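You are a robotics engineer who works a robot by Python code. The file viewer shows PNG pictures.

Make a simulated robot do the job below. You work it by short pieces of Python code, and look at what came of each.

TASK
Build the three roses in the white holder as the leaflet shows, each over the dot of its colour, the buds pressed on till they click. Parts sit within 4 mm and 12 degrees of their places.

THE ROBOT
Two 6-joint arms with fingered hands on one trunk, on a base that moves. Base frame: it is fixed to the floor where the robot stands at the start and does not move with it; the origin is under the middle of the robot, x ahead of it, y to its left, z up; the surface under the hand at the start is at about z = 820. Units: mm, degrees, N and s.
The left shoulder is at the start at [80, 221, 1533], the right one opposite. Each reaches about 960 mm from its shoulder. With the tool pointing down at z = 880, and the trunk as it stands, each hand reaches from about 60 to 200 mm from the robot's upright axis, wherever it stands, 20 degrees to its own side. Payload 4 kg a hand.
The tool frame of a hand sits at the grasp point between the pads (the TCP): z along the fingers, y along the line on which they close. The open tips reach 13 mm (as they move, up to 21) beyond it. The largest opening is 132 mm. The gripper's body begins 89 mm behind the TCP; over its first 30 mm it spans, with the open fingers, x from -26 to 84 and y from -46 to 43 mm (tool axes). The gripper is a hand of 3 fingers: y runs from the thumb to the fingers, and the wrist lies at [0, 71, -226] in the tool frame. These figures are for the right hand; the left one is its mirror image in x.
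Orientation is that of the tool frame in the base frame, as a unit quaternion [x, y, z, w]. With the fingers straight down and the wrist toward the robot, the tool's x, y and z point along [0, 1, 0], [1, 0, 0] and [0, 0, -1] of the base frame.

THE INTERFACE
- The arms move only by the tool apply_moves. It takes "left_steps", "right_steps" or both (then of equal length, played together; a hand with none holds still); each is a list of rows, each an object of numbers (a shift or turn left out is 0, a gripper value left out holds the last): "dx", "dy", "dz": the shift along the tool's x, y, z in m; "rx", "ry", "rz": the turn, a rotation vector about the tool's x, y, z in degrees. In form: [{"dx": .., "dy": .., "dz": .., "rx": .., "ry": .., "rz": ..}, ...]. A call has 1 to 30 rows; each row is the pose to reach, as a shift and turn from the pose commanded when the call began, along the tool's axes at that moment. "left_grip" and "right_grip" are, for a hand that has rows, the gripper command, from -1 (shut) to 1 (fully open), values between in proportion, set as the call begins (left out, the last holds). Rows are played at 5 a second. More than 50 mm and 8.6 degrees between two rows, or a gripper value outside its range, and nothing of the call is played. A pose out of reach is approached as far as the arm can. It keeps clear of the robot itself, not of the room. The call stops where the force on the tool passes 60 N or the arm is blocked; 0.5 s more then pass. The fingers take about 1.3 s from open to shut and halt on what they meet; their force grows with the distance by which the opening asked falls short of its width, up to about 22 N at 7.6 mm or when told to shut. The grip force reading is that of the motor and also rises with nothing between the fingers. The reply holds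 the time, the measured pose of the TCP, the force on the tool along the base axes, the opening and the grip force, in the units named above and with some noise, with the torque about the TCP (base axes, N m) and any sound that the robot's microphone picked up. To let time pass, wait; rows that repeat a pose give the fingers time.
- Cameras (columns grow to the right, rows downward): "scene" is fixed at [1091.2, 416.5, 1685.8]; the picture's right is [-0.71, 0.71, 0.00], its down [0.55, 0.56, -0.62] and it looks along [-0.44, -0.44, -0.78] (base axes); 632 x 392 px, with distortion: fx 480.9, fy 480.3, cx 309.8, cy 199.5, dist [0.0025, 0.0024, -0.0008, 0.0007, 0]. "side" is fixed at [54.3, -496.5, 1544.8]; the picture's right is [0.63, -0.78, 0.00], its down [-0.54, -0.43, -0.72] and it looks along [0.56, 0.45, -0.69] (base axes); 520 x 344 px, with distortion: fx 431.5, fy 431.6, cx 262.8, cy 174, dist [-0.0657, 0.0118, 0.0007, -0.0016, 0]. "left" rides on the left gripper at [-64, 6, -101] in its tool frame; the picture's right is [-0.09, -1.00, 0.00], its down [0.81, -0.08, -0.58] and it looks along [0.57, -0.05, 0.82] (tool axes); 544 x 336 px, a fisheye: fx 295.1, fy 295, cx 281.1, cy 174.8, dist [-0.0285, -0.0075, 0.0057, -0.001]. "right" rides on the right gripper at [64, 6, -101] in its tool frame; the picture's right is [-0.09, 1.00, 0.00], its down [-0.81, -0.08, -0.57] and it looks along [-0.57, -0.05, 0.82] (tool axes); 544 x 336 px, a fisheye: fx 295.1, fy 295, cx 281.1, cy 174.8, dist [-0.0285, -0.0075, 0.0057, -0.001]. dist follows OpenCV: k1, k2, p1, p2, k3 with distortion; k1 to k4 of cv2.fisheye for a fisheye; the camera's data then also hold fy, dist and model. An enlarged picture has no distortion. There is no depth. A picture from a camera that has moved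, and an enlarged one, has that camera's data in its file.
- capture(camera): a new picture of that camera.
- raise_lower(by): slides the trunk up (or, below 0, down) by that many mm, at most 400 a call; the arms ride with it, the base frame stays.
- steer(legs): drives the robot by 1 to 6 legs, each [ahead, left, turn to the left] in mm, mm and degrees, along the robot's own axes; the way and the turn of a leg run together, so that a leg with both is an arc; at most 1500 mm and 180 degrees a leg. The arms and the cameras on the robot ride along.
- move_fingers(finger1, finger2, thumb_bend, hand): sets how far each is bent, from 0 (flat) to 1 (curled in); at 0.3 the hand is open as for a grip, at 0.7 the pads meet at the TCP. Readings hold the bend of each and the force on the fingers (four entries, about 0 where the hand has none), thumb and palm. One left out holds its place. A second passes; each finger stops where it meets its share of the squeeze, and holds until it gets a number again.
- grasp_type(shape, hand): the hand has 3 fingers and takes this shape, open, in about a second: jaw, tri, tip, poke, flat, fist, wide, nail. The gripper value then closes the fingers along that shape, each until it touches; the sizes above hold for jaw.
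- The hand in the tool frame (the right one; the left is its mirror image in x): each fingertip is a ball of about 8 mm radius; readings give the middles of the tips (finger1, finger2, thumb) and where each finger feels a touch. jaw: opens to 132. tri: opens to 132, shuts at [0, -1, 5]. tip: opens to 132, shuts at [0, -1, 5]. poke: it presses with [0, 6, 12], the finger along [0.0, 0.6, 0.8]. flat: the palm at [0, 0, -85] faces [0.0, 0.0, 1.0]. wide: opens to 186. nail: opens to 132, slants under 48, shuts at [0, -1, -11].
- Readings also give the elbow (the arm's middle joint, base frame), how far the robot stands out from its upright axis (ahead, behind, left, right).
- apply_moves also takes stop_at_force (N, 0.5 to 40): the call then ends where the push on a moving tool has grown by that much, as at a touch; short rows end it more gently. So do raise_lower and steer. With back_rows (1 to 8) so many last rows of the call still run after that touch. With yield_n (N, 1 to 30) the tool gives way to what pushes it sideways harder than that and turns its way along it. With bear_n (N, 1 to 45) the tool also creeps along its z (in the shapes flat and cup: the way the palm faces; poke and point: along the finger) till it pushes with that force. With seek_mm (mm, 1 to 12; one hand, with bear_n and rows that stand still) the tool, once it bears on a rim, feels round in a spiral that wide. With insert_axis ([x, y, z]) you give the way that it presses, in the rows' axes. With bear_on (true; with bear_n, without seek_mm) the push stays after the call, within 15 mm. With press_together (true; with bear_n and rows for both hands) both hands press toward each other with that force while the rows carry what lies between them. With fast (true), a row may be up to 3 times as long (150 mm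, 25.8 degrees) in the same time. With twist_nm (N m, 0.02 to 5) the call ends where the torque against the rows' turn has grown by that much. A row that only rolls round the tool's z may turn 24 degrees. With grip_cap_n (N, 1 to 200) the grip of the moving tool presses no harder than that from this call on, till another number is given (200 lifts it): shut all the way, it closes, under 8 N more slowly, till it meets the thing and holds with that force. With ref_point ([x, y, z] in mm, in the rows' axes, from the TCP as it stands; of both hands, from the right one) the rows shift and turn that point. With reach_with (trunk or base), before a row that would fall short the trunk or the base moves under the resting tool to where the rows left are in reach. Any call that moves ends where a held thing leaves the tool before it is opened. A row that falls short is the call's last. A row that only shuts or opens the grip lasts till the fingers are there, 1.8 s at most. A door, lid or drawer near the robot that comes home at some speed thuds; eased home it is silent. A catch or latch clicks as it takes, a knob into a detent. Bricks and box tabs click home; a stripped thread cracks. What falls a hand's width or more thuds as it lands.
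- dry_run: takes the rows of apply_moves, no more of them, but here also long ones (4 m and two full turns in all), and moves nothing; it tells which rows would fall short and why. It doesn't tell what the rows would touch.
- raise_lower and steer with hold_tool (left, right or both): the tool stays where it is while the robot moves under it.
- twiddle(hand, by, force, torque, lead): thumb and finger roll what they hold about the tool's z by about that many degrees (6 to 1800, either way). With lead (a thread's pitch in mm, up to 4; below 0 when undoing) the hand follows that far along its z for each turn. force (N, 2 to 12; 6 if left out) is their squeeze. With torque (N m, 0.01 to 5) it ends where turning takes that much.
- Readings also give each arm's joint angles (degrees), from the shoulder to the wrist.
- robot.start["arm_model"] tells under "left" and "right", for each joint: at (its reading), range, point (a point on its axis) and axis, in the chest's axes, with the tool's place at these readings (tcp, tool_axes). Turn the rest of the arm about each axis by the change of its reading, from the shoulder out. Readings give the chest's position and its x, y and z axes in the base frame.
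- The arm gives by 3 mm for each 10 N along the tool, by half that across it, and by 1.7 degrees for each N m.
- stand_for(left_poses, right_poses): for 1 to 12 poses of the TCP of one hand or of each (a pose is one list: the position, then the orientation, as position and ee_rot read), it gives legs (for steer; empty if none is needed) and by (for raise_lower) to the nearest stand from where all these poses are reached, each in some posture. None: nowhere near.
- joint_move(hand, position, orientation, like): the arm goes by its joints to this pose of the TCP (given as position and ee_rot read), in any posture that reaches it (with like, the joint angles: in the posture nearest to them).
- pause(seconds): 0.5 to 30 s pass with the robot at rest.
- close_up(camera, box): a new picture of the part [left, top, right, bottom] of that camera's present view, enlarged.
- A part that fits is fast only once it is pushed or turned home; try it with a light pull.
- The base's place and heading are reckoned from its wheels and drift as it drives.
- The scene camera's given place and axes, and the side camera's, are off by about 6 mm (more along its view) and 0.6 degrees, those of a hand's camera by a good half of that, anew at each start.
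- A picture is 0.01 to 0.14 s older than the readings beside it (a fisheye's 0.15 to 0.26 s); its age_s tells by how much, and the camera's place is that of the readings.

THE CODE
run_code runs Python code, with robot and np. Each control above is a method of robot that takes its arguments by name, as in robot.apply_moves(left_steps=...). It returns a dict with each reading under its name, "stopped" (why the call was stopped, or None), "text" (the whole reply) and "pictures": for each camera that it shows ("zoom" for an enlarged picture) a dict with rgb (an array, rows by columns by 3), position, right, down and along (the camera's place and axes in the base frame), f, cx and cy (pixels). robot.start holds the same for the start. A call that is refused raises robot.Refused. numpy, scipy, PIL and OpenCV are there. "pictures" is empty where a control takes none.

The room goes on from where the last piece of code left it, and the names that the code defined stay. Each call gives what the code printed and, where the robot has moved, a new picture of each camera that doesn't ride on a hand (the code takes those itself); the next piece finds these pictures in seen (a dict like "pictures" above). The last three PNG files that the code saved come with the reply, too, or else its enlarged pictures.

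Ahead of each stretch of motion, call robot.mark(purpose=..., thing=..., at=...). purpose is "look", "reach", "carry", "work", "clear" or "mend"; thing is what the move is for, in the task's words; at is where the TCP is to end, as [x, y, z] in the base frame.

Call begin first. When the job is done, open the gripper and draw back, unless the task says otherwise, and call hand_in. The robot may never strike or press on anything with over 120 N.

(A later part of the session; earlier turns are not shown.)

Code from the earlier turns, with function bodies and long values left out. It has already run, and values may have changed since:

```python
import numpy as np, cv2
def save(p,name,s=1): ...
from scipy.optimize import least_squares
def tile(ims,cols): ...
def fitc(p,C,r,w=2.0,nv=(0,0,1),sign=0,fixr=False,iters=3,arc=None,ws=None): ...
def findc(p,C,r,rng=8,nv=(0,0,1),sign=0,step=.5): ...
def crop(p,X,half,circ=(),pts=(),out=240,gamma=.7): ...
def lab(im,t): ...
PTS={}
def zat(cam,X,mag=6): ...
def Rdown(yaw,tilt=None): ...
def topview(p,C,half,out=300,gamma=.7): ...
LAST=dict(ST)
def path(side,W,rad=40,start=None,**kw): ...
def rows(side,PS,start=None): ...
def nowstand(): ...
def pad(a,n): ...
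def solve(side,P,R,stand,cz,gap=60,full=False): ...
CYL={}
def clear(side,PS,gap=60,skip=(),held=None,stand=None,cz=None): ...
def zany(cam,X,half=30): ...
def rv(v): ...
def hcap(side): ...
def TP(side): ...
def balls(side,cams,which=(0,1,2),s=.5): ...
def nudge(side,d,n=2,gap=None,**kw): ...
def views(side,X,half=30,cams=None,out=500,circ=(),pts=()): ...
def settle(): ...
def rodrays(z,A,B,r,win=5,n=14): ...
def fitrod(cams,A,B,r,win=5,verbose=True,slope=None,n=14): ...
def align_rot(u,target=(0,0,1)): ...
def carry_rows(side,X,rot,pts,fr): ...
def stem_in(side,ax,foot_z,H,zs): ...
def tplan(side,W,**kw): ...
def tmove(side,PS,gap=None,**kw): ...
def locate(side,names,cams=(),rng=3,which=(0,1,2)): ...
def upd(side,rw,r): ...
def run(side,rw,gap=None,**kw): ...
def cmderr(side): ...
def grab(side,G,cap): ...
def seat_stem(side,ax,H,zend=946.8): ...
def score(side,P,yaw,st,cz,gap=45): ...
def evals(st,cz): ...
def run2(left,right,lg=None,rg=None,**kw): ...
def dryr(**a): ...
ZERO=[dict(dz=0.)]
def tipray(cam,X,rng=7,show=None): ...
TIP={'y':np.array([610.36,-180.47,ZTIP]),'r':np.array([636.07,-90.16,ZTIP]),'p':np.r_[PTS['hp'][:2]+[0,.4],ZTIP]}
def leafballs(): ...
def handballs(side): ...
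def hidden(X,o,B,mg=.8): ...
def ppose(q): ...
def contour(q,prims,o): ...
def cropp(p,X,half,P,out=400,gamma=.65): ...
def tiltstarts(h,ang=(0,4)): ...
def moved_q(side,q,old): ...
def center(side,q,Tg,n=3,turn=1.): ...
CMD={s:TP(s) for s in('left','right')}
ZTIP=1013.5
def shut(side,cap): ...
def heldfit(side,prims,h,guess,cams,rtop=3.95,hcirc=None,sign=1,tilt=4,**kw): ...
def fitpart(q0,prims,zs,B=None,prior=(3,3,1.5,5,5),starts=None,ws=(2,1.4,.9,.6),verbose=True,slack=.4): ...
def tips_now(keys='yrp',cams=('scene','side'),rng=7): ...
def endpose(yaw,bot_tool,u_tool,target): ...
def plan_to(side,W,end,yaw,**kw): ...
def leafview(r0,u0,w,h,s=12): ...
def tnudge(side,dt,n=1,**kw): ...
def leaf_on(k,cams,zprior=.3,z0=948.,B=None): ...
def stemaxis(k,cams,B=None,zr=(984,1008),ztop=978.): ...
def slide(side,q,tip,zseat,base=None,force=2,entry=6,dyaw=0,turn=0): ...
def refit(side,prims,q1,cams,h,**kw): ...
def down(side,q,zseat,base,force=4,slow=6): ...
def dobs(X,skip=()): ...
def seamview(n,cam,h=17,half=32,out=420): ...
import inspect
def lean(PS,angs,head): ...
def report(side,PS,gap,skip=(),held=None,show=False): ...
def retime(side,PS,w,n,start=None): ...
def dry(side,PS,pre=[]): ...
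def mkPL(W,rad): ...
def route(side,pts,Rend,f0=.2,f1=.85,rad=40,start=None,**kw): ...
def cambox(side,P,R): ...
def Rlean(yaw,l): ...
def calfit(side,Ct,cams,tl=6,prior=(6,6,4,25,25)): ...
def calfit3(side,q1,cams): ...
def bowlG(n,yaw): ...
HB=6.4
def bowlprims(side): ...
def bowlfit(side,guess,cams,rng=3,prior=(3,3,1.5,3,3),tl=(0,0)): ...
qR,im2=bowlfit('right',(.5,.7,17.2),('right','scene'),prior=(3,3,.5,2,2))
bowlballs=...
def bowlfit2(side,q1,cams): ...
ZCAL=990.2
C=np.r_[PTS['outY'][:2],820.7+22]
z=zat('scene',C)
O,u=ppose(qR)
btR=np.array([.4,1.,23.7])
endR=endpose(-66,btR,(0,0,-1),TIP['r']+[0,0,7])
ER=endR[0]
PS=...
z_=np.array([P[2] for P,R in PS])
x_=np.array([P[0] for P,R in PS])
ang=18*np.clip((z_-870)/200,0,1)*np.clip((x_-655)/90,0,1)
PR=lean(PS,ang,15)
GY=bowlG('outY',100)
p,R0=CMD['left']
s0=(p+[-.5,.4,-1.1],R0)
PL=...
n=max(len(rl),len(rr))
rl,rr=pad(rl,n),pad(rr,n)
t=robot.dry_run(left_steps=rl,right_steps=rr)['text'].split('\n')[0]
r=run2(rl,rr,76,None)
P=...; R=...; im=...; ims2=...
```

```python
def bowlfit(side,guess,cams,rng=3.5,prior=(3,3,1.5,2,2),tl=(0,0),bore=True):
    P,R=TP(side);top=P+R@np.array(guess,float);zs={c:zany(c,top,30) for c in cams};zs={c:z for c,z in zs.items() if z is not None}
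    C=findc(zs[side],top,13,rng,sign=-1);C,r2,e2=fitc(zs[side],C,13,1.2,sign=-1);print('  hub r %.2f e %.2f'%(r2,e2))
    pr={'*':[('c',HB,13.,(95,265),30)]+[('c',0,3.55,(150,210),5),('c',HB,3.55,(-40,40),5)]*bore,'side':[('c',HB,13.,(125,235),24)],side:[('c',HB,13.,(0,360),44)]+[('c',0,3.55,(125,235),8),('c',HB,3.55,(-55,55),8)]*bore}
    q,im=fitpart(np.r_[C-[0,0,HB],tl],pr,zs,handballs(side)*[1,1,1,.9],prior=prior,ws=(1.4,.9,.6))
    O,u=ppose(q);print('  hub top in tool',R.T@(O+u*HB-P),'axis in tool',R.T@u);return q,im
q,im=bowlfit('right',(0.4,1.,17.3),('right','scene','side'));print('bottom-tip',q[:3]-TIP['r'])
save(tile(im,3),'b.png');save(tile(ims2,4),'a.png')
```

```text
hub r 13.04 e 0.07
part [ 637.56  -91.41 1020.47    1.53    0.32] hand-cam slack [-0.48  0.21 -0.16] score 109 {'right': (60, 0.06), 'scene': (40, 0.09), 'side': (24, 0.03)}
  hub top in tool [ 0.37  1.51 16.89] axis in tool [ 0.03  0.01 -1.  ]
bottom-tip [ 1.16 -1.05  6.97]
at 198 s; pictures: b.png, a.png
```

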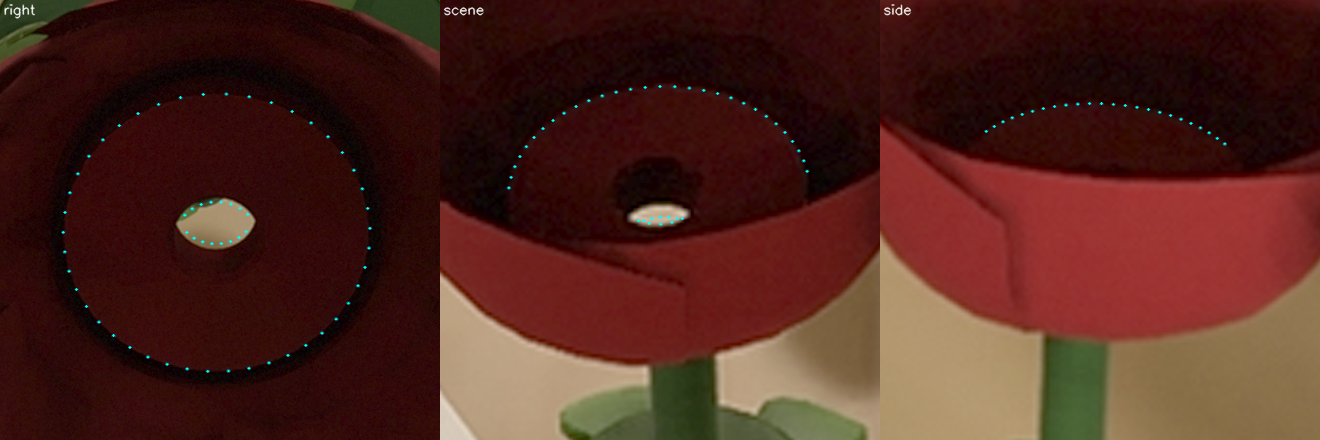

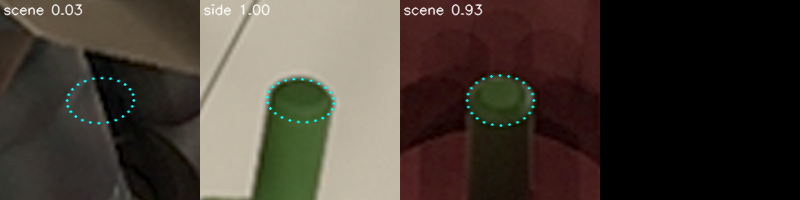

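```python
src=inspect.getsource(slide).replace('def slide(','def slide_rows(').replace("return run(side,rows(side,o,start=(P,R)),stop_at_force=force)","return rows(side,o,start=(P,R))");exec(src)
old=TP('right');rr=slide_rows('right',q,TIP['r'],ZCAL-.3,base=np.r_[PTS['hr'][:2],ZCAL])
robot.mark(purpose='carry',thing='red outer petals onto the red stem (left hand closes on the yellow outer petals)',at=[636.1,-89.,1013.5])
r=run2([dict(dx=-.0007,dy=.001,dz=-.0005)],rr,0,None,stop_at_force=3.5,grip_cap_n=6);settle()
ims=locate('right',['hy','hr','hp'])
q,im=bowlfit('right',(0.4,1.5,17.),('right','scene','side'),bore=False);print('bottom-hole',q[:3]-np.r_[PTS['hr'][:2],ZCAL])
o=tipray('scene',np.r_[q[:2],ZTIP],3);print(o[1]-PTS['hr'],o[2:])
locate('left',[],cams=('left',),which=());qY,im2=bowlfit('left',(0,.6,17.),('left',),prior=(3,3,.7,2,2))
save(tile(im+im2,4),'b.png')
```

```text
left t 200.2 stop: None | p [898.5 148.1 844.2] yaw 100.1 tilt 0.26 F [0.5, -0.1, -0.9] gap 45.5 grip 6.0 ff [2.7, 2.4, 0.1, 0.0, 5.1, 0.0] q [7.0, 25.8, 0.0, 36.7, 41.3, -74.1, 66.0] cz 1584.0
   > left_touch: [[-10.7, 25.7, 2.5], [9.5, 24.6, 3.4], [-1.0, -24.7, 2.1]]
   > right_touch: [[10.0, 25.3, 2.5], [-9.3, 25.9, 3.6], [0.9, -25.2, 2.8]]
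   > left joints allow a turn about the tool's z of: [20.0, -80.0]
   > right joints allow a turn about the tool's z of: [40.0, -50.0]
right t 200.2 stop: None | p [ 633.3  -87.8 1013.2] yaw -65.6 tilt 0.11 F [0.4, -0.7, -0.1] gap 46.3 grip 6.0 ff [2.6, 2.3, 0.1, 0.1, 4.6, 0.0] q [-43.7, -18.4, 0.0, 118.6, 34.3, -79.2, 120.2] cz 1584.0
   > left_touch: [[-10.7, 25.7, 2.5], [9.5, 24.6, 3.4], [-1.0, -24.7, 2.1]]
   > right_touch: [[10.0, 25.3, 2.5], [-9.3, 25.9, 3.6], [0.9, -25.2, 2.8]]
   > left joints allow a turn about the tool's z of: [20.0, -80.0]
   > right joints allow a turn about the tool's z of: [40.0, -50.0]
   hy [-1.12  1.17] r 18.27 e 0.16 REJECTED
   hr [-1.53  0.61] r 18.88 e 0.02 
   hp [-1.62  0.63] r 18.93 e 0.02 
true [ 635.58  -88.41 1012.66] yaw -65.78 tilt 0.09 x [-0.04 -0.08 -0.03  1.28 -0.47 -0.13]
  hub r 13.01 e 0.08
part [636.28 -89.44 989.58   0.79  -0.27] hand-cam slack [-0.19  0.11 -0.09] score 88 {'right': (44, 0.04), 'scene': (30, 0.05), 'side': (24, 0.06)}
  hub top in tool [ 0.26  1.3  16.68] axis in tool [ 0.01  0.01 -1.  ]
bottom-hole [ 0.16  0.18 -0.62]
[  0.39  -0.63 137.21] (np.float64(0.8175834533841952), 0.08413525316197025)
Traceback (most recent call last):
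  File "code142", line 8, in <module>
    locate('left',[],cams=('left',),which=());qY,im2=bowlfit('left',(0,.6,17.),('left',),prior=(3,3,.7,2,2))
    ~~~~~~^^^^^^^^^^^^^^^^^^^^^^^^^^^^^^^^^^^
  File "code51", line 14, in locate
    bundle(0,only=[CURSTOP[side]]);P,R=TP(side);print('true',P,'yaw %.2f tilt %.2f'%(yawof(R),tiltof(R)),'x',STOPS[CURSTOP[side]]['x']);return ims
    ~~~~~~^^^^^^^^^^^^^^^^^^^^^^^^
  File "code32", line 51, in bundle
    x0=np.concatenate(list(V.values())).astype(float);P0={n:PTS[n].copy() for n in PTS}
       ~~~~~~~~~~~~~~^^^^^^^^^^^^^^^^^^
ValueError: need at least one array to concatenate
at 201 s; pictures: scene, side, 976_zoom.png, 977_zoom.png, 978_zoom.png
```

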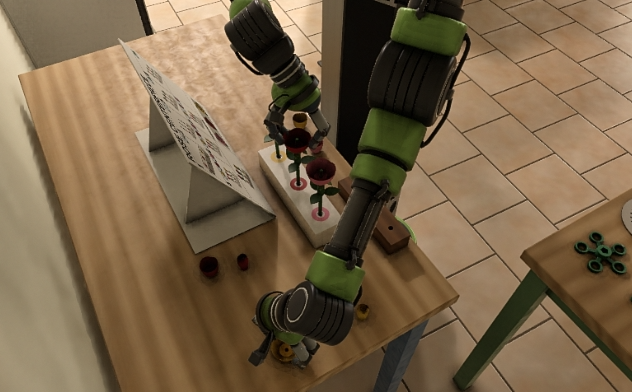

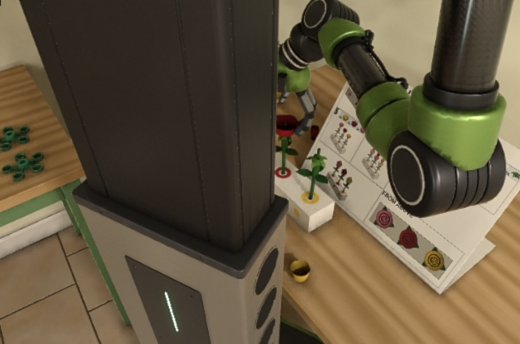

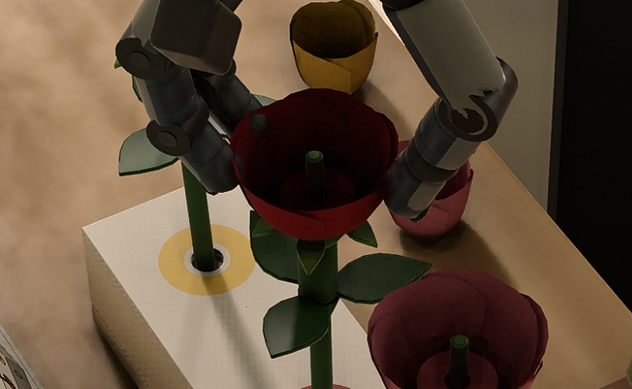

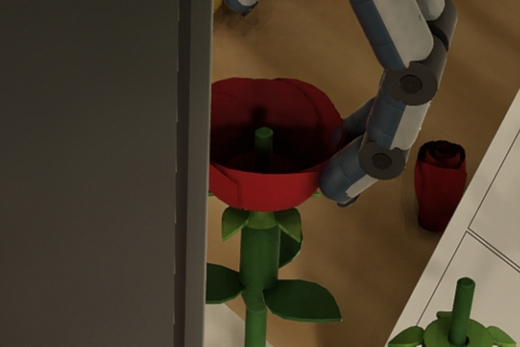

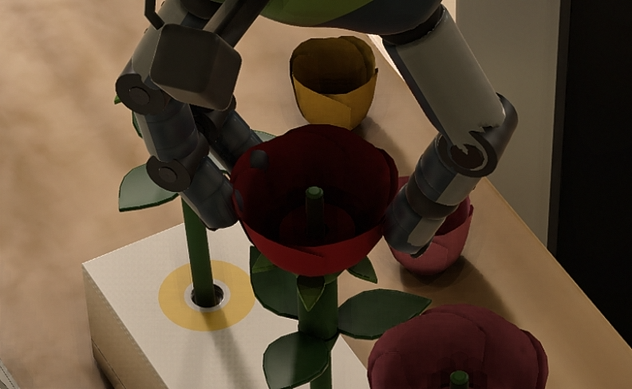

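```python
hcap('left');qY,im2=bowlfit('left',(0,.6,17.),('left',),prior=(3,3,.7,2,2))
ims=[]
for n,cams in(('inY',('scene','side','right')),('inP',('scene','right')),('inR',('scene','left'))):
    X=np.array([CYL[n][0],CYL[n][1],838.])
    for c in cams:
        z=zany(c,X,36)
        if z is not None: ims.append(lab(crop(z,X,32,out=440,pts=[X-[0,0,17.3]]),n+' '+c))
save(tile(ims+im2,4),'b.png')
```

```text
hub r 12.94 e 0.02
part [898.92 148.61 820.67   0.62   0.04] hand-cam slack [-0.01 -0.   -0.12] score 62 {'left': (60, 0.04)}
  hub top in tool [ 0.17  1.06 17.4 ] axis in tool [-0.01  0.   -1.  ]
at 201 s; pictures: b.png
```

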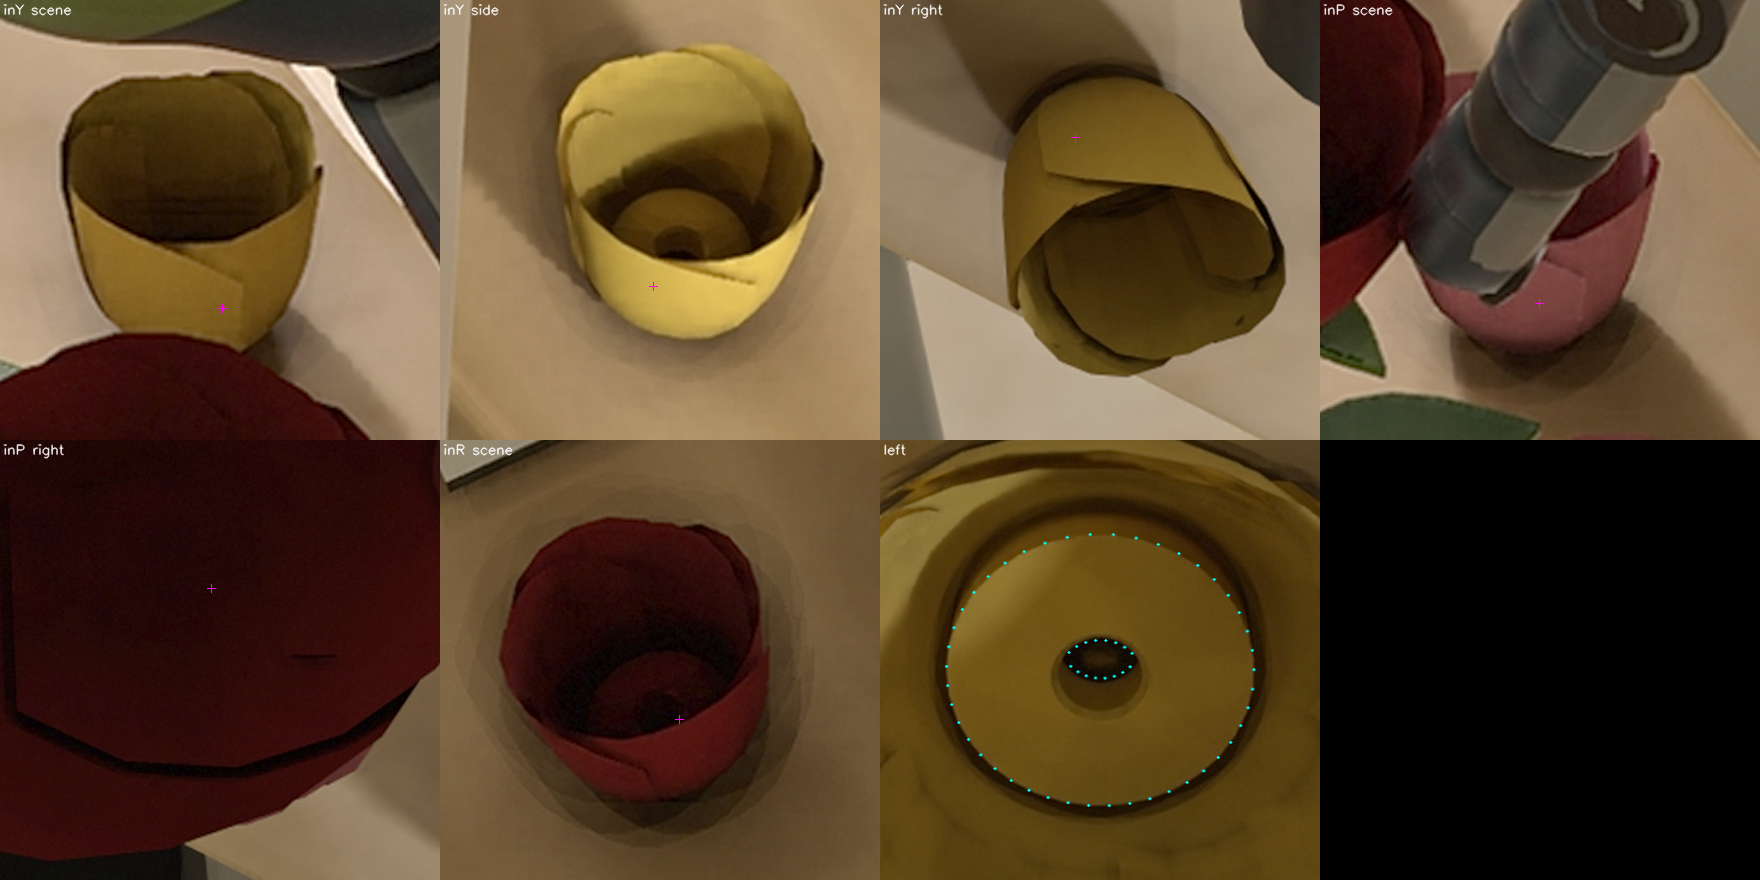

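```python
ZT=820.7
zY={c:zany(c,np.array([463,-258,838.]),40) for c in('scene','side','right')}
def cupm(r1=15.6,r2=18.2,H=32,rr=18): return [('s',11,r1,19,(r1+r2)/2+.6,5),('s',21,(r1+r2)/2+.9,28,r2,5),('c',H,rr,(0,360),24)]
qq,im=fitpart(np.r_[466,-262,ZT,0,0],cupm(),zY,None,prior=(8,8,.05,.05,.05),ws=(3,2,1.2,.8))
z=zY['side'];C=np.r_[qq[:2],ZT+6.4];C2,r2,e2=fitc(z,C,10,2,arc=(np.degrees(np.arctan2(*(C-z['position'])[1::-1]))-80,np.degrees(np.arctan2(*(C-z['position'])[1::-1]))+80));print(C2,r2,e2)
im.append(crop(z,C+[0,0,10],28,circ=[(C2,r2),(C2,3.55)],out=440))
save(tile(im,4),'b.png')
```

```text
part [ 467.14 -259.76  820.68    0.     -0.  ] hand-cam slack [-0.04  0.39 -0.14] score 56 {'scene': (44, 0.35), 'side': (44, 0.33), 'right': (44, 0.23)}
[ 466.97 -259.56  827.1 ] 10.454261564285606 0.06338587815586372
at 201 s; pictures: b.png
```

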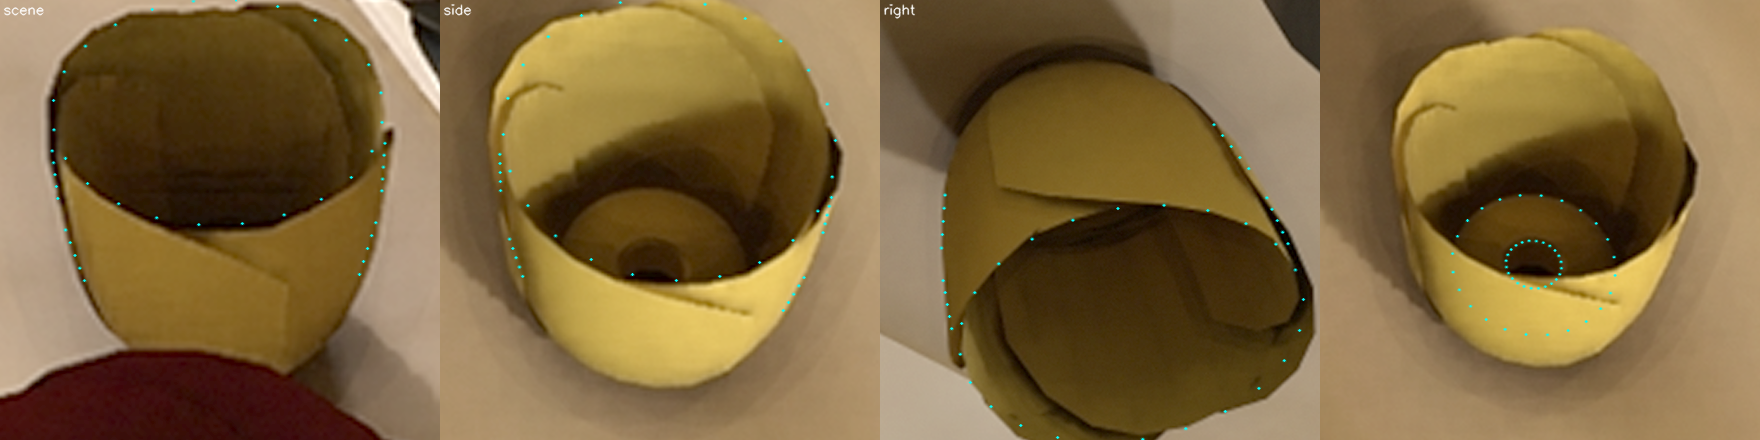

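```python
PTS_in={'inY':np.array([467.,-259.6,ZT+6.4])};CYL['inY']=(467,-259.6,19,855)
CYL['rr_']=(PTS['hr'][0],PTS['hr'][1],29,1019);CYL['rr']=(PTS['hr'][0],PTS['hr'][1],5,1015);CYL.pop('outY',None);cmderr('right')
st,cz=nowstand()
for n,xy in(('inY',(467,-259.6)),('inP',(499,-173))):
    for yaw in(-170,-150,-135,-120,-105,-90,-75,-60,-45):
        o=solve('right',(*xy,851),Rdown(yaw),st,cz+3,70)
        if o is None: print(n,yaw,None);continue
        PS=[(np.array([*xy,z]),Rdown(yaw)) for z in(1040,1000,960,920,880,851)]
        rw=rows('right',[(CMD['right'][0]+[0,0,50],CMD['right'][1])]+PS,start=CMD['right']);t=robot.dry_run(right_steps=rw)['text'].split('\n')[0]
        print(n,yaw,o[0].round(),'mg %.0f'%o[1],clear('right',PS,70,skip=(n,))[:3],t[:90])
```

```text
true-cmd [ 1.44 -0.6  -0.97] [ 0.06 -0.06  0.22]
inY -170 [-129.  -31.    0.   99.  -30.  -95.  -46.] mg -22 [('holder', (44, 5)), ('inP', (53, 5)), ('leaves', (62, 3))] right hand would fall short: row 2, 3, 4, 5, 6, 7 (row 2: joint 6 at its end (1 is at the 
inY -150 [-134.  -33.    0.  100.  -35.  -87.  -56.] mg -27 [('inP', (36, 5)), ('holder', (40, 5)), ('leaves', (63, 3))] right hand would fall short: row 2, 3, 4, 5, 6, 7 (row 2: joint 6 at its end (1 is at the 
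inY -135 [-137.  -36.    0.  101.  -39.  -79.  -64.] mg -30 [('inP', (25, 5)), ('holder', (46, 5)), ('ry_', (68, 5))] right hand would fall short: row 2, 3, 4, 5, 6, 7 (row 2: joint 6 at its end (1 is at the 
inY -120 [-138.  -38.    0.  102.  -43.  -70.  -73.] mg -31 [('inP', (17, 5)), ('holder', (57, 5)), ('ry_', (77, 5))] right hand would fall short: row 2, 3, 4, 5, 6, 7 (row 2: joint 6 at its end (1 is at the 
inY -105 [-136.  -40.    0.  102.  -46.  -58.  -83.] mg -29 [('inP', (15, 5)), ('leaves', (68, 5)), ('holder', (72, 5))] right hand would fall short: row 2, 3, 4, 5, 6, 7 (row 2: joint 6 at its end (1 is at the 
inY -90 [-128.  -42.    0.  103.  -47.  -42. -100.] mg -21 [('inP', (20, 5)), ('leaves', (54, 5)), ('ry_', (66, 5))] right hand would fall short: row 2, 3, 4, 5, 6, 7 (row 2: joint 6 at its end (1 is at the 
inY -75 [-110.  -44.    0.  103.  -27.  -23. -142.] mg -3 [('inP', (30, 5)), ('leaves', (46, 5)), ('ry_', (54, 5))] right hand would fall short: row 2, 3, 4, 5, 6, 7 (row 2: joint 6 at its end (1 is at the 
inY -60 [-86. -43.   0. 103.  35. -26. 130.] mg 21 [('inP', (42, 5)), ('leaves', (45, 5)), ('ry_', (48, 5))] every row is in reach
inY -45 [-70. -42.   0. 103.  47. -45.  96.] mg 24 [('ry_', (50, 5)), ('leaves', (52, 5)), ('inP', (55, 5))] every row is in reach
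inP -170 [-102.  -24.    0.   95.  -39.  -84.  -68.] mg 5 [('leaves', (9, 3)), ('holder', (13, 5)), ('ry_', (16, 5))] right hand would fall short: row 2, 3, 4, 5, 6, 7 (row 2: joint 6 at its end (1 is at the 
inP -150 [-103.  -27.    0.   97.  -42.  -71.  -81.] mg 4 [('leaves', (16, 3)), ('holder', (24, 5)), ('inY', (24, 5))] right hand would fall short: row 2, 3, 4, 5, 6, 7 (row 2: joint 6 at its end (1 is at the 
inP -135 [-101.  -29.    0.   98.  -43.  -60.  -93.] mg 6 [('inY', (17, 5)), ('leaves', (29, 3)), ('ry_', (33, 4))] right hand would fall short: row 2, 3, 4, 5, 6, 7 (row 2: joint 6 at its end (1 is at the 
inP -120 [ -98.  -31.    0.   99.  -41.  -47. -108.] mg 9 [('inY', (15, 5)), ('ry_', (16, 4)), ('leaves', (17, 5))] right hand would fall short: row 2, 3, 4, 5, 6, 7 (row 2: joint 6 at its end (1 is at the 
inP -105 [ -91.  -33.    0.  100.  -31.  -34. -131.] mg 16 [('ry_', (2, 4)), ('leaves', (9, 5)), ('inY', (16, 5))] right hand would fall short: row 2, 3, 4, 5, 6, 7 (row 2: joint 6 at its end (1 is at the 
inP -90 [ -83.  -34.    0.  100.   -6.  -27. -171.] mg 1 [('ry_', (-4, 4)), ('leaves', (-2, 5)), ('inY', (15, 5))] right hand would fall short: row 2, 3, 4, 5, 6, 7 (row 2: joint 6 at its end (1 is at the 
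inP -75 [-75. -33.   0. 100.  25. -31. 143.] mg 29 [('leaves', (-8, 5)), ('ry_', (1, 4)), ('ry', (20, 4))] every row is in reach
inP -60 [-68. -32.   0.  99.  39. -42. 115.] mg 34 [('leaves', (-2, 5)), ('ry_', (14, 4)), ('holder', (20, 5))] every row is in reach
inP -45 [-63. -30.   0.  99.  43. -55.  98.] mg 36 [('holder', (13, 5)), ('leaves', (13, 5)), ('ry', (25, 5))] every row is in reach
at 201 s; pictures: scene, side
```

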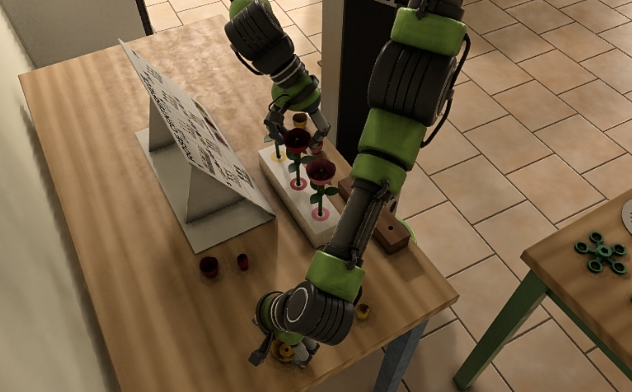

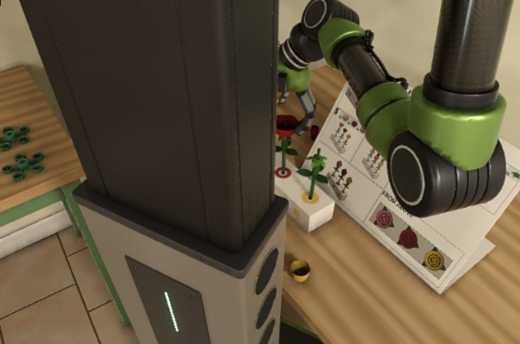

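```python
CY0=dict(CYL);CYL['ry_']=(611,-181.2,30,1019);CYL['ryc']=(611,-181.2,20,1031)
for l in(0,3,5):
    for yaw in(-58,-52,-46,-40,-34,-28,-20):
        R=lean([(0,Rdown(yaw))],[l],-10)[0][1];up_=-R[:,2]
        PS=[(np.array([499,-173,851.5])+up_*d+np.array([-.15,0,0])*max(d-45,0),R) for d in(0,20,45,80,120,160)]
        o=solve('right',PS[0][0],R,st,cz+3,56)
        print(l,yaw,o[0].round(),'mg %.0f'%o[1],clear('right',PS,56,skip=('inP','inY'))[:4])
CYL.clear(); CYL.update(CY0)
```

```text
0 -58 [-67. -32.   0.  99.  40. -44. 112.] mg 34 [('leaves', (0, 0)), ('ry_', (12, 0)), ('ryc', (18, 0)), ('holder', (21, 0))]
0 -52 [-65. -31.   0.  99.  42. -49. 105.] mg 35 [('leaves', (6, 0)), ('ryc', (12, 0)), ('ry_', (13, 0)), ('holder', (18, 0))]
0 -46 [-63. -30.   0.  99.  43. -54.  99.] mg 36 [('ryc', (7, 0)), ('ry_', (8, 0)), ('leaves', (12, 0)), ('holder', (17, 0))]
0 -40 [-62. -29.   0.  98.  44. -59.  93.] mg 37 [('ryc', (1, 0)), ('ry_', (4, 0)), ('holder', (16, 0)), ('leaves', (19, 0))]
0 -34 [-61. -28.   0.  98.  44. -64.  88.] mg 38 [('ryc', (-4, 0)), ('ry_', (0, 0)), ('holder', (15, 0)), ('ry', (16, 0))]
0 -28 [-60. -28.   0.  97.  43. -69.  84.] mg 38 [('ryc', (-8, 0)), ('ry_', (-3, 0)), ('ry', (12, 0)), ('holder', (15, 0))]
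0 -20 [-60. -26.   0.  96.  42. -74.  78.] mg 40 [('ryc', (-12, 0)), ('ry_', (-5, 0)), ('ry', (8, 0)), ('holder', (15, 0))]
3 -58 [-72. -32.   0. 100.  34. -41. 119.] mg 34 [('leaves', (6, 0)), ('ry_', (18, 0)), ('holder', (23, 0)), ('ryc', (27, 0))]
3 -52 [-70. -31.   0. 100.  37. -46. 111.] mg 35 [('leaves', (11, 0)), ('holder', (21, 0)), ('ry_', (21, 0)), ('ryc', (21, 0))]
3 -46 [-68. -31.   0.  99.  39. -51. 104.] mg 35 [('ryc', (15, 0)), ('ry_', (16, 0)), ('leaves', (18, 0)), ('holder', (19, 0))]
3 -40 [-66. -30.   0.  99.  40. -56.  98.] mg 36 [('ryc', (10, 0)), ('ry_', (12, 0)), ('holder', (18, 0)), ('leaves', (25, 0))]
3 -34 [-65. -29.   0.  99.  40. -61.  92.] mg 37 [('ryc', (5, 0)), ('ry_', (8, 0)), ('holder', (17, 0)), ('ry', (25, 0))]
3 -28 [-64. -28.   0.  98.  40. -66.  88.] mg 38 [('ryc', (1, 0)), ('ry_', (5, 0)), ('holder', (17, 0)), ('ry', (21, 0))]
3 -20 [-64. -27.   0.  97.  39. -71.  82.] mg 39 [('ryc', (-3, 0)), ('ry_', (2, 0)), ('ry', (17, 0)), ('holder', (18, 0))]
5 -58 [-75. -32.   0. 100.  29. -39. 125.] mg 32 [('leaves', (10, 0)), ('ry_', (21, 0)), ('holder', (24, 0)), ('ryc', (31, 0))]
5 -52 [-73. -31.   0. 100.  33. -44. 116.] mg 34 [('leaves', (15, 0)), ('holder', (22, 0)), ('ry_', (26, 0)), ('ryc', (27, 0))]
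5 -46 [-71. -31.   0. 100.  36. -49. 108.] mg 35 [('holder', (21, 0)), ('ry_', (21, 0)), ('ryc', (21, 0)), ('leaves', (22, 0))]
5 -40 [-69. -30.   0.  99.  37. -54. 101.] mg 36 [('ryc', (16, 0)), ('ry_', (17, 0)), ('holder', (19, 0)), ('leaves', (29, 0))]
5 -34 [-68. -29.   0.  99.  38. -59.  96.] mg 37 [('ryc', (11, 0)), ('ry_', (13, 0)), ('holder', (19, 0)), ('ry', (31, 0))]
5 -28 [-67. -28.   0.  98.  38. -64.  90.] mg 38 [('ryc', (7, 0)), ('ry_', (10, 0)), ('holder', (19, 0)), ('ry', (27, 0))]
5 -20 [-67. -27.   0.  98.  38. -70.  84.] mg 39 [('ryc', (3, 0)), ('ry_', (7, 0)), ('holder', (19, 0)), ('ry', (23, 0))]
at 201 s; pictures: none, as the robot has not moved
```

```python
o=tipray('side',np.r_[TIP['y'][:2],ZTIP],4);print(o[1]-PTS['hy'],o[2:]);TIP['y']=o[1]
ZCG=ZT+26+5
def cupG(n,R): return np.r_[PTS_in[n][:2],ZCG]-R@[0,.2,0]
GI=cupG('inY',Rdown(-45));p,R0=CMD['right'];s0=(p+[0,0,-.8],R0)
PR=[(p+[0,0,-.5],R0),s0]+route('right',[p+[0,0,52],(540,-200,1058),(GI[0]+6,GI[1]+6,960),GI+[0,0,60],GI+[0,0,.5]],Rdown(-45),.12,.5,rad=[25,50,40,30,0],start=s0,v0=7)
CYL['ry']=(TIP['y'][0],TIP['y'][1],5,1015)
report('right',PR,70,skip=('rr',))
cmderr('left');P,R=TP('left');O,u=ppose(qY);bt=R.T@(O-P);print(bt)
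endL=endpose(101,bt,(0,0,-1),TIP['y']+[0,0,7]);EL=endL[0]+[.6,2.,.8];p=CMD['left'][0]
PL=route('left',[p+[0,0,70],(790,70,1010),(680,-30,1072),(EL[0]+10,EL[1]+45,EL[2]+24),EL+[0,0,18],EL],endL[1],.2,.8,rad=[40,60,60,25,12,0],v0=8)
report('left',PL,46,held=bowlballs)
rl=ZERO*2+rows('left',PL,start=CMD['left']);rr=rows('right',PR,start=CMD['right']);n=max(len(rl),len(rr));rl,rr=pad(rl,n),pad(rr,n)
def armgap(PL,PR,gl=60,gr=60):
    st,c=nowstand();n=max(len(PL),len(PR));o=[]
    for (P1,R1),(P2,R2) in zip(pad(list(PL),n),pad(list(PR),n)):
        a=solve('left',P1,R1,st,c+3,gl,full=True);b=solve('right',P2,R2,st,c+3,gr,full=True)
        o.append(round((np.linalg.norm(a[3][:,None]-b[3][None],axis=2)-a[4][:,None]-b[4][None]).min()) if a and b else None)
    return o
print(armgap([CMD['left']]*2+PL,PR,46,70))
t=robot.dry_run(left_steps=rl,right_steps=rr)['text'].split('\n')[0];print(t)
```

```text
[  2.38  -6.36 137.23] (np.float64(1.0), 0.12278040777224782)
right rows 18 joint margin 11@8 leaflet 114@1 max dq 10 end q [-70. -42.   0. 103.  47. -45.  97.]
   clear [('inY', (16, 17)), ('ry_', (27, 0)), ('rp_', (27, 1)), ('ry', (33, 7))] steps 41 6.3
true-cmd [-0.99 -2.59 -1.13] [0.1  0.24 0.03]
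[ 0.21  1.06 23.8 ]
left rows 19 joint margin 16@8 leaflet 111@8 max dq 12 end q [-57. -18.   0. 124.  22. -72. 147.]
   clear [('ry', (8, 18)), ('rp_', (15, 10)), ('rr_', (27, 13)), ('rp', (30, 10))] steps 41 0.1
[118, 119, 112, 100, 87, 88, 101, 120, 142, 163, 182, 207, 211, 190, 155, 118, 89, 68, 54, 49, 49]
every row is in reach
at 201 s; pictures: scene, side, 1011_zoom.png
```

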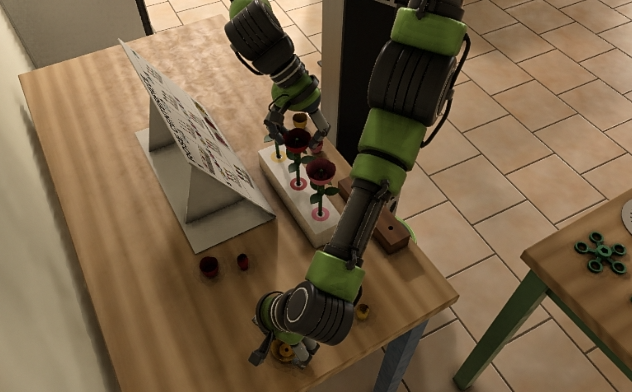

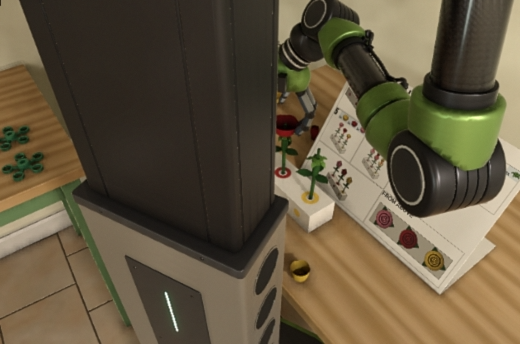

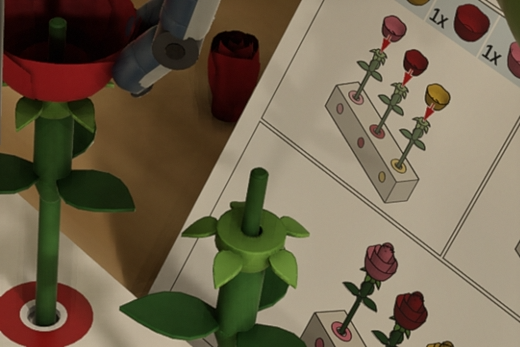

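```python
PL=route('left',[p+[0,0,70],(800,70,1025),(690,-30,1078),(EL[0]+10,EL[1]+45,EL[2]+26),EL+[0,0,18],EL],endL[1],.2,.8,rad=[40,60,60,25,12,0],v0=8)
report('left',PL,46,held=bowlballs)
rl=ZERO*1+rows('left',PL,start=CMD['left']);rr=rows('right',PR,start=CMD['right']);n=max(len(rl),len(rr));rl,rr=pad(rl,n),pad(rr,n)
print(armgap([CMD['left']]*1+PL,PR,46,70))
t=robot.dry_run(left_steps=rl,right_steps=rr)['text'].split('\n')[0];print(t)
if 'every row' in t:
    robot.mark(purpose='carry',thing='yellow outer petals to the yellow stem (left hand); right hand lets go and reaches for the yellow inner petals',at=[float(v) for v in EL])
    r=run2(rl,rr,None,70);settle()
    if not r['stopped']:
        ims=locate('left',['hy','hr','hp'])
        q,im=bowlfit('left',(0.2,1.,17.4),('left','scene','side'));print('bottom-tip',q[:3]-TIP['y'])
        hcap('right')
        save(tile(im,3),'b.png');save(tile(views('left',TIP['y']-[0,0,10],55,('left','scene','side'),out=470,pts=[TIP['y']])+views('right',PTS_in['inY']+[0,0,10],50,('right',),out=470,circ=[(PTS_in['inY'],10.45)]),4),'a.png')
```

```text
left rows 19 joint margin 14@8 leaflet 112@8 max dq 12 end q [-57. -18.   0. 124.  22. -72. 147.]
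   clear [('ry', (8, 18)), ('rp_', (25, 10)), ('rr_', (29, 14)), ('ry_', (30, 18))] steps 42 0.1
[118, 114, 105, 94, 82, 84, 98, 118, 142, 164, 187, 194, 182, 157, 118, 88, 68, 54, 49, 49]
every row is in reach
left t 206.8 stop: None | p [ 613.5 -188.5 1044.7] yaw 101.0 tilt 0.26 F [-0.6, -0.1, -0.2] gap 45.4 grip 5.9 ff [2.8, 2.2, 0.1, 0.1, 4.7, 0.0] q [-58.0, -19.1, 0.0, 124.4, 21.0, -71.2, 147.2] cz 1582.6
   > left_touch: [[-11.0, 24.6, 3.7], [8.7, 25.2, 3.7], [-0.7, -25.6, 2.3]]
   > left joints allow a turn about the tool's z of: [70.0, -20.0]
   > right joints allow a turn about the tool's z of: [10.0, -170.0]
right t 206.8 stop: None | p [ 466.6 -261.   851.4] yaw -44.9 tilt 0.26 F [-0.6, -0.5, 0.3] gap 69.7 grip 0.0 ff [0.0, 0.1, 0.1, 0.1, 0.0, 0.1] q [-73.7, -42.0, 0.0, 102.3, 46.8, -42.4, 99.1] cz 1582.6
   > left_touch: [[-11.0, 24.6, 3.7], [8.7, 25.2, 3.7], [-0.7, -25.6, 2.3]]
   > left joints allow a turn about the tool's z of: [70.0, -20.0]
   > right joints allow a turn about the tool's z of: [10.0, -170.0]
   hy [ 2.99 -2.16] r 18.80 e 0.12 REJECTED
   hr [ 0.14 -0.57] r 18.92 e 0.02 
true [ 614.29 -187.91 1044.7 ] yaw 101.00 tilt 0.28 x [ 0.04  0.01  0.01 -0.07  0.35  0.11]
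  hub r 12.99 e 0.02
part [ 614.65 -186.49 1021.2    -0.29   -0.73] hand-cam slack [-0.2  -0.28  0.04] score 103 {'left': (60, 0.04), 'scene': (39, 0.07), 'side': (24, 0.03)}
  hub top in tool [-0.54  1.18 17.1 ] axis in tool [ 0.01 -0.01 -1.  ]
bottom-tip [1.26 1.1  7.7 ]
at 207 s; pictures: scene, side, b.png, a.png
```

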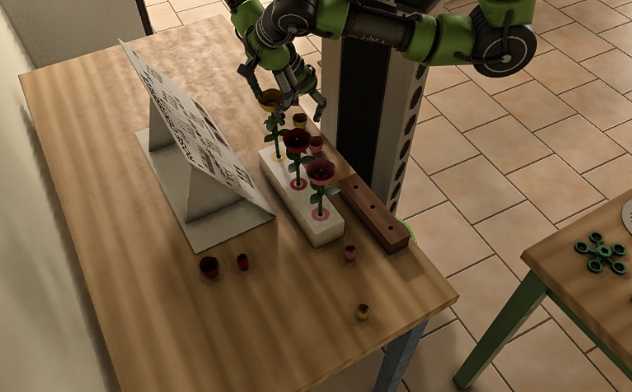

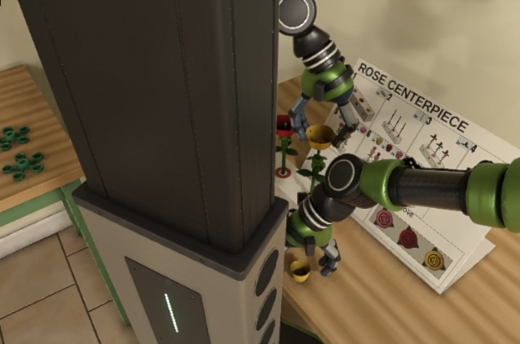

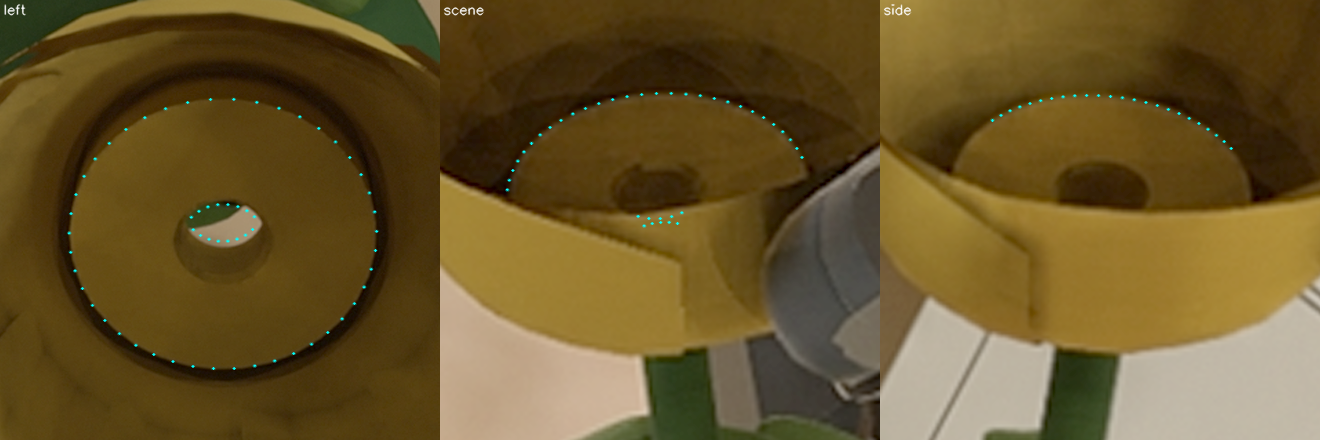

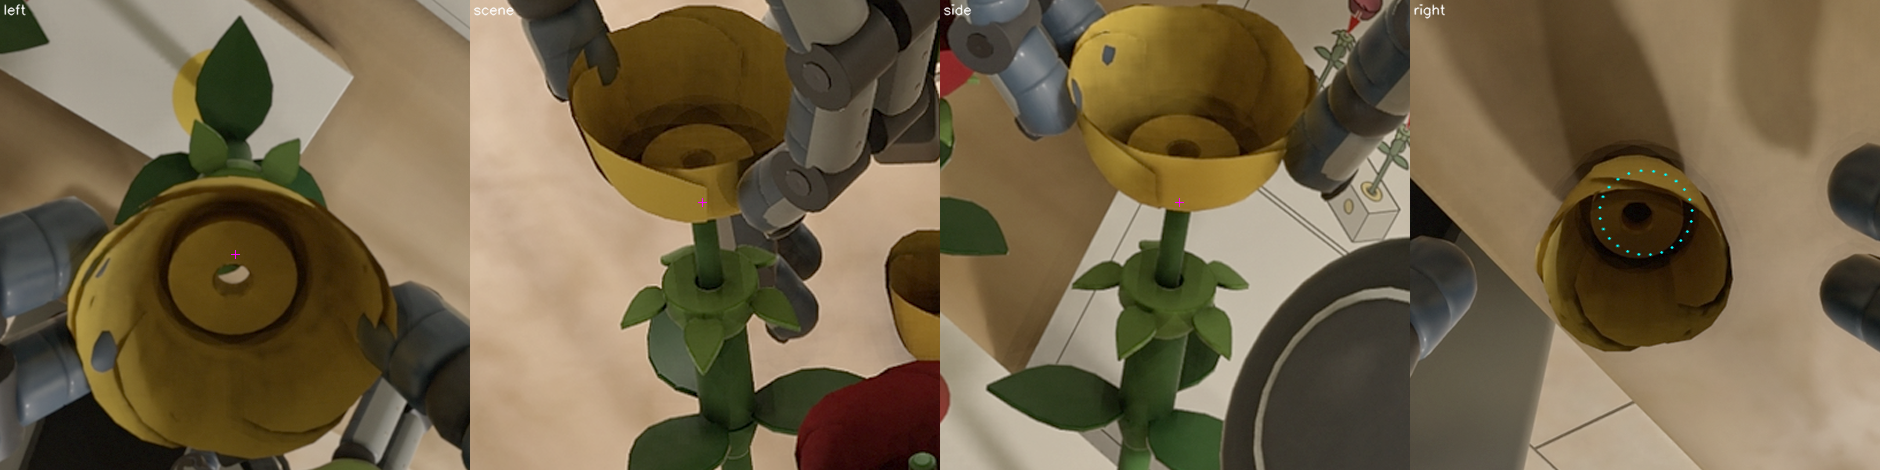

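```python
def rodtip(k,cams,zr=(994,1003)):
    H=PTS['h'+k];g=lambda z:np.r_[H[:2]+(TIP[k]-H)[:2]*(z-855)/(ZTIP-855),z];RS=[]
    for c in cams:
        z=zany(c,g(np.mean(zr)),20);RS+=rodrays(z,g(zr[0]),g(zr[1]),3,1.8,10)
    def f(q):
        P=np.r_[H[:2],855];u=np.r_[q-H[:2],ZTIP-855]
        return np.r_[[(P-o)@np.cross(d,u)/np.linalg.norm(np.cross(d,u))/.2 for o,d,_,_ in RS],(q-TIP[k][:2])/3]
    s=least_squares(f,TIP[k][:2],loss='soft_l1');print(k,'tip-hole',s.x-H[:2],'rays',len(RS),'rms %.2f'%np.sqrt(np.mean(s.fun**2)),'az',[round(np.degrees(np.arctan2(d[1],d[0]))) for o,d,_,_ in RS][::5]);return np.r_[s.x,ZTIP]
t_=rodtip('y',('scene','side'))
g=np.r_[PTS['hy'][:2]+(TIP['y']-PTS['hy'])[:2]*.85,990.2]
for c in('scene','side'): C,r_,e=fitc(zat(c,g),g,11.3,1.5);print(c,'calyx top vs expected',C-g,r_,e)
HC=6.4;RC=10.45
def cupfit(side,guess,cams=(),rng=4,prior=(3,3,1.5,2,2),tl=(0,0),bore=True,sil=True):
    P,R=TP(side);top=P+R@np.array(guess,float);zs={c:zany(c,top+[0,0,8],32) for c in(side,)+tuple(cams)};zs={c:z for c,z in zs.items() if z is not None}
    an=np.degrees(np.arctan2(*(top-zs[side]['position'])[1::-1]))
    C=findc(zs[side],top,RC,rng,sign=-1);C,r2,e2=fitc(zs[side],C,RC,1.2,sign=-1,arc=(an-125,an+125));print('  hub r %.2f e %.2f'%(r2,e2))
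    pr={'*':[('s',9,15.,15,16.6,5),('s',17,17.,24,18.,5)],side:[('c',HC,RC,(55,305),40)]+[('c',0.3,3.8,(130,230),8),('c',HC,3.9,(-55,55),8)]*bore}
    q,im=fitpart(np.r_[C-[0,0,HC],tl],pr,zs,handballs(side)*[1,1,1,.9],prior=prior,ws=(1.4,.9,.6))
    O,u=ppose(q);print('  hub top in tool',R.T@(O+u*HC-P),'axis in tool',R.T@u);return q,im
P,R=TP('right');qI,im=cupfit('right',R.T@(PTS_in['inY']-P)+[0,-2,0],prior=(4,4,.6,.3,.3));save(tile(im,2),'b.png');print(P,qI[:2]-PTS_in['inY'][:2])
```

```text
y tip-hole [ 2.9  -6.18] rays 12 rms 4.39 az [-129, -129, 29]
scene calyx top vs expected [ 0.61 -0.17  0.  ] 11.059831350494617 0.1498638239175662
side calyx top vs expected [-0.16 -0.85  0.  ] 11.338774155828913 0.184234380857571
  hub r 10.55 e 0.02
part [ 465.11 -258.58  820.9     0.01    0.  ] hand-cam slack [0.   0.   0.09] score 62 {'right': (56, 0.03)}
  hub top in tool [-0.02 -2.72 24.26] axis in tool [ 0.  0. -1.]
[ 466.96 -260.55  851.56] [-1.89  1.02]
at 207 s; pictures: b.png
```

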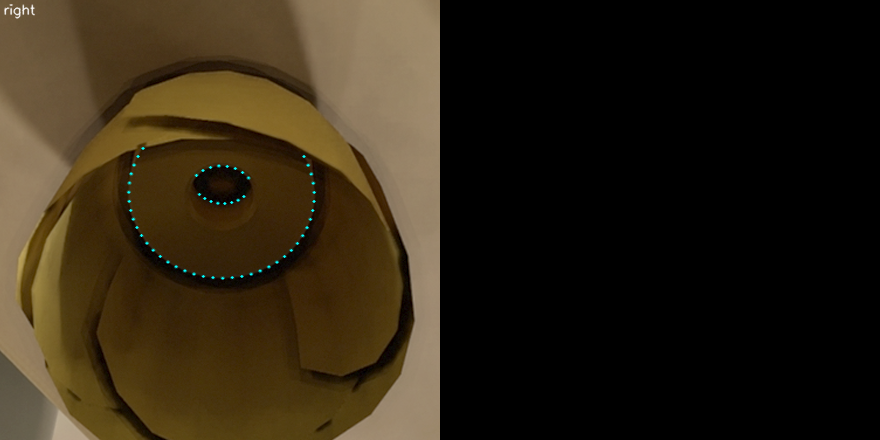

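```python
TIP['y']=np.r_[PTS['hy'][:2]+[2.6,-6.4],ZTIP]
rl=slide_rows('left',q,TIP['y'],ZCAL-.5,base=np.r_[PTS['hy'][:2]+[-.2,.3],ZCAL])
robot.mark(purpose='carry',thing='yellow outer petals onto the yellow stem (right hand closes on the yellow inner petals)',at=[610.6,-182.,1013.5])
r=run2(rl,[dict(dy=-.0026)],None,0,stop_at_force=3.5,grip_cap_n=6);settle()
ims=locate('left',['hy','hr','hp'])
q,im=bowlfit('left',(-.2,1.1,17.1),('left','scene','side'),bore=False);print('bottom-hole',q[:3]-np.r_[PTS['hy'][:2],ZCAL])
for c in('side','left'): o=tipray(c,np.r_[q[:2],ZTIP],3);print(o[1]-PTS['hy'],o[2:])
hcap('right');qI,im2=cupfit('right',(0,0,24.3),('side',),prior=(3,3,.8,3,3));print(LAST['right_fingertips'])
save(tile(im+im2,3),'b.png')
```

```text
left t 210.1 stop: None | p [ 609.  -182.1 1011.2] yaw 101.0 tilt 0.26 F [0.3, 0.6, 0.1] gap 45.4 grip 6.1 ff [2.7, 2.2, 0.0, 0.0, 4.8, 0.0] q [-58.0, -20.6, 0.0, 120.1, 21.8, -65.8, 145.0] cz 1582.6
   > left_touch: [[-11.0, 25.1, 2.9], [8.7, 25.6, 3.2], [-1.4, -25.0, 2.3]]
   > right_touch: [[9.1, 18.1, 4.8], [-8.9, 16.5, 4.8], [1.3, -17.2, 3.1]]
   > left joints allow a turn about the tool's z of: [70.0, -20.0]
   > right joints allow a turn about the tool's z of: [10.0, -170.0]
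right t 210.1 stop: None | p [ 464.7 -260.9  850.8] yaw -44.9 tilt 0.26 F [-0.2, 0.1, 0.5] gap 29.9 grip 5.2 ff [3.1, 1.9, 0.1, 0.0, 4.9, 0.1] q [-75.3, -41.8, 0.0, 102.2, 46.4, -41.4, 100.6] cz 1582.6
   > left_touch: [[-11.0, 25.1, 2.9], [8.7, 25.6, 3.2], [-1.4, -25.0, 2.3]]
   > right_touch: [[9.1, 18.1, 4.8], [-8.9, 16.5, 4.8], [1.3, -17.2, 3.1]]
   > left joints allow a turn about the tool's z of: [70.0, -20.0]
   > right joints allow a turn about the tool's z of: [10.0, -170.0]
   hy [0.1  0.33] r 18.69 e 0.04 
   hr [ 0.36 -0.04] r 18.85 e 0.01 
true [ 610.15 -183.23 1012.56] yaw 101.00 tilt 0.25 x [ 0.    0.    0.05 -0.12 -0.19  0.25]
  hub r 12.96 e 0.02
part [ 610.78 -181.95  989.48   -0.73   -0.58] hand-cam slack [-0.23 -0.13 -0.05] score 84 {'left': (44, 0.05), 'scene': (30, 0.04), 'side': (24, 0.03)}
  hub top in tool [-0.73  1.03 16.68] axis in tool [ 0.01 -0.   -1.  ]
bottom-hole [-0.22 -0.72 -0.72]
[  0.1    0.09 137.23] (np.float64(1.0), 0.07830962980250744)
[ -0.61  -0.45 137.23] (np.float64(1.0), 0.011371737503052502)
  hub r 10.62 e 0.04
part [ 466.44 -260.95  821.13    1.77   -1.16] hand-cam slack [-0.27  0.56  0.13] score 76 {'right': (56, 0.03), 'side': (15, 0.06)}
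  hub top in tool [-0.32  1.48 23.51] axis in tool [ 0.01  0.04 -1.  ]
[[12.0, 24.3, 6.4], [-12.3, 22.6, 5.2], [0.0, -24.6, 3.7]]
at 211 s; pictures: scene, side, b.png
```

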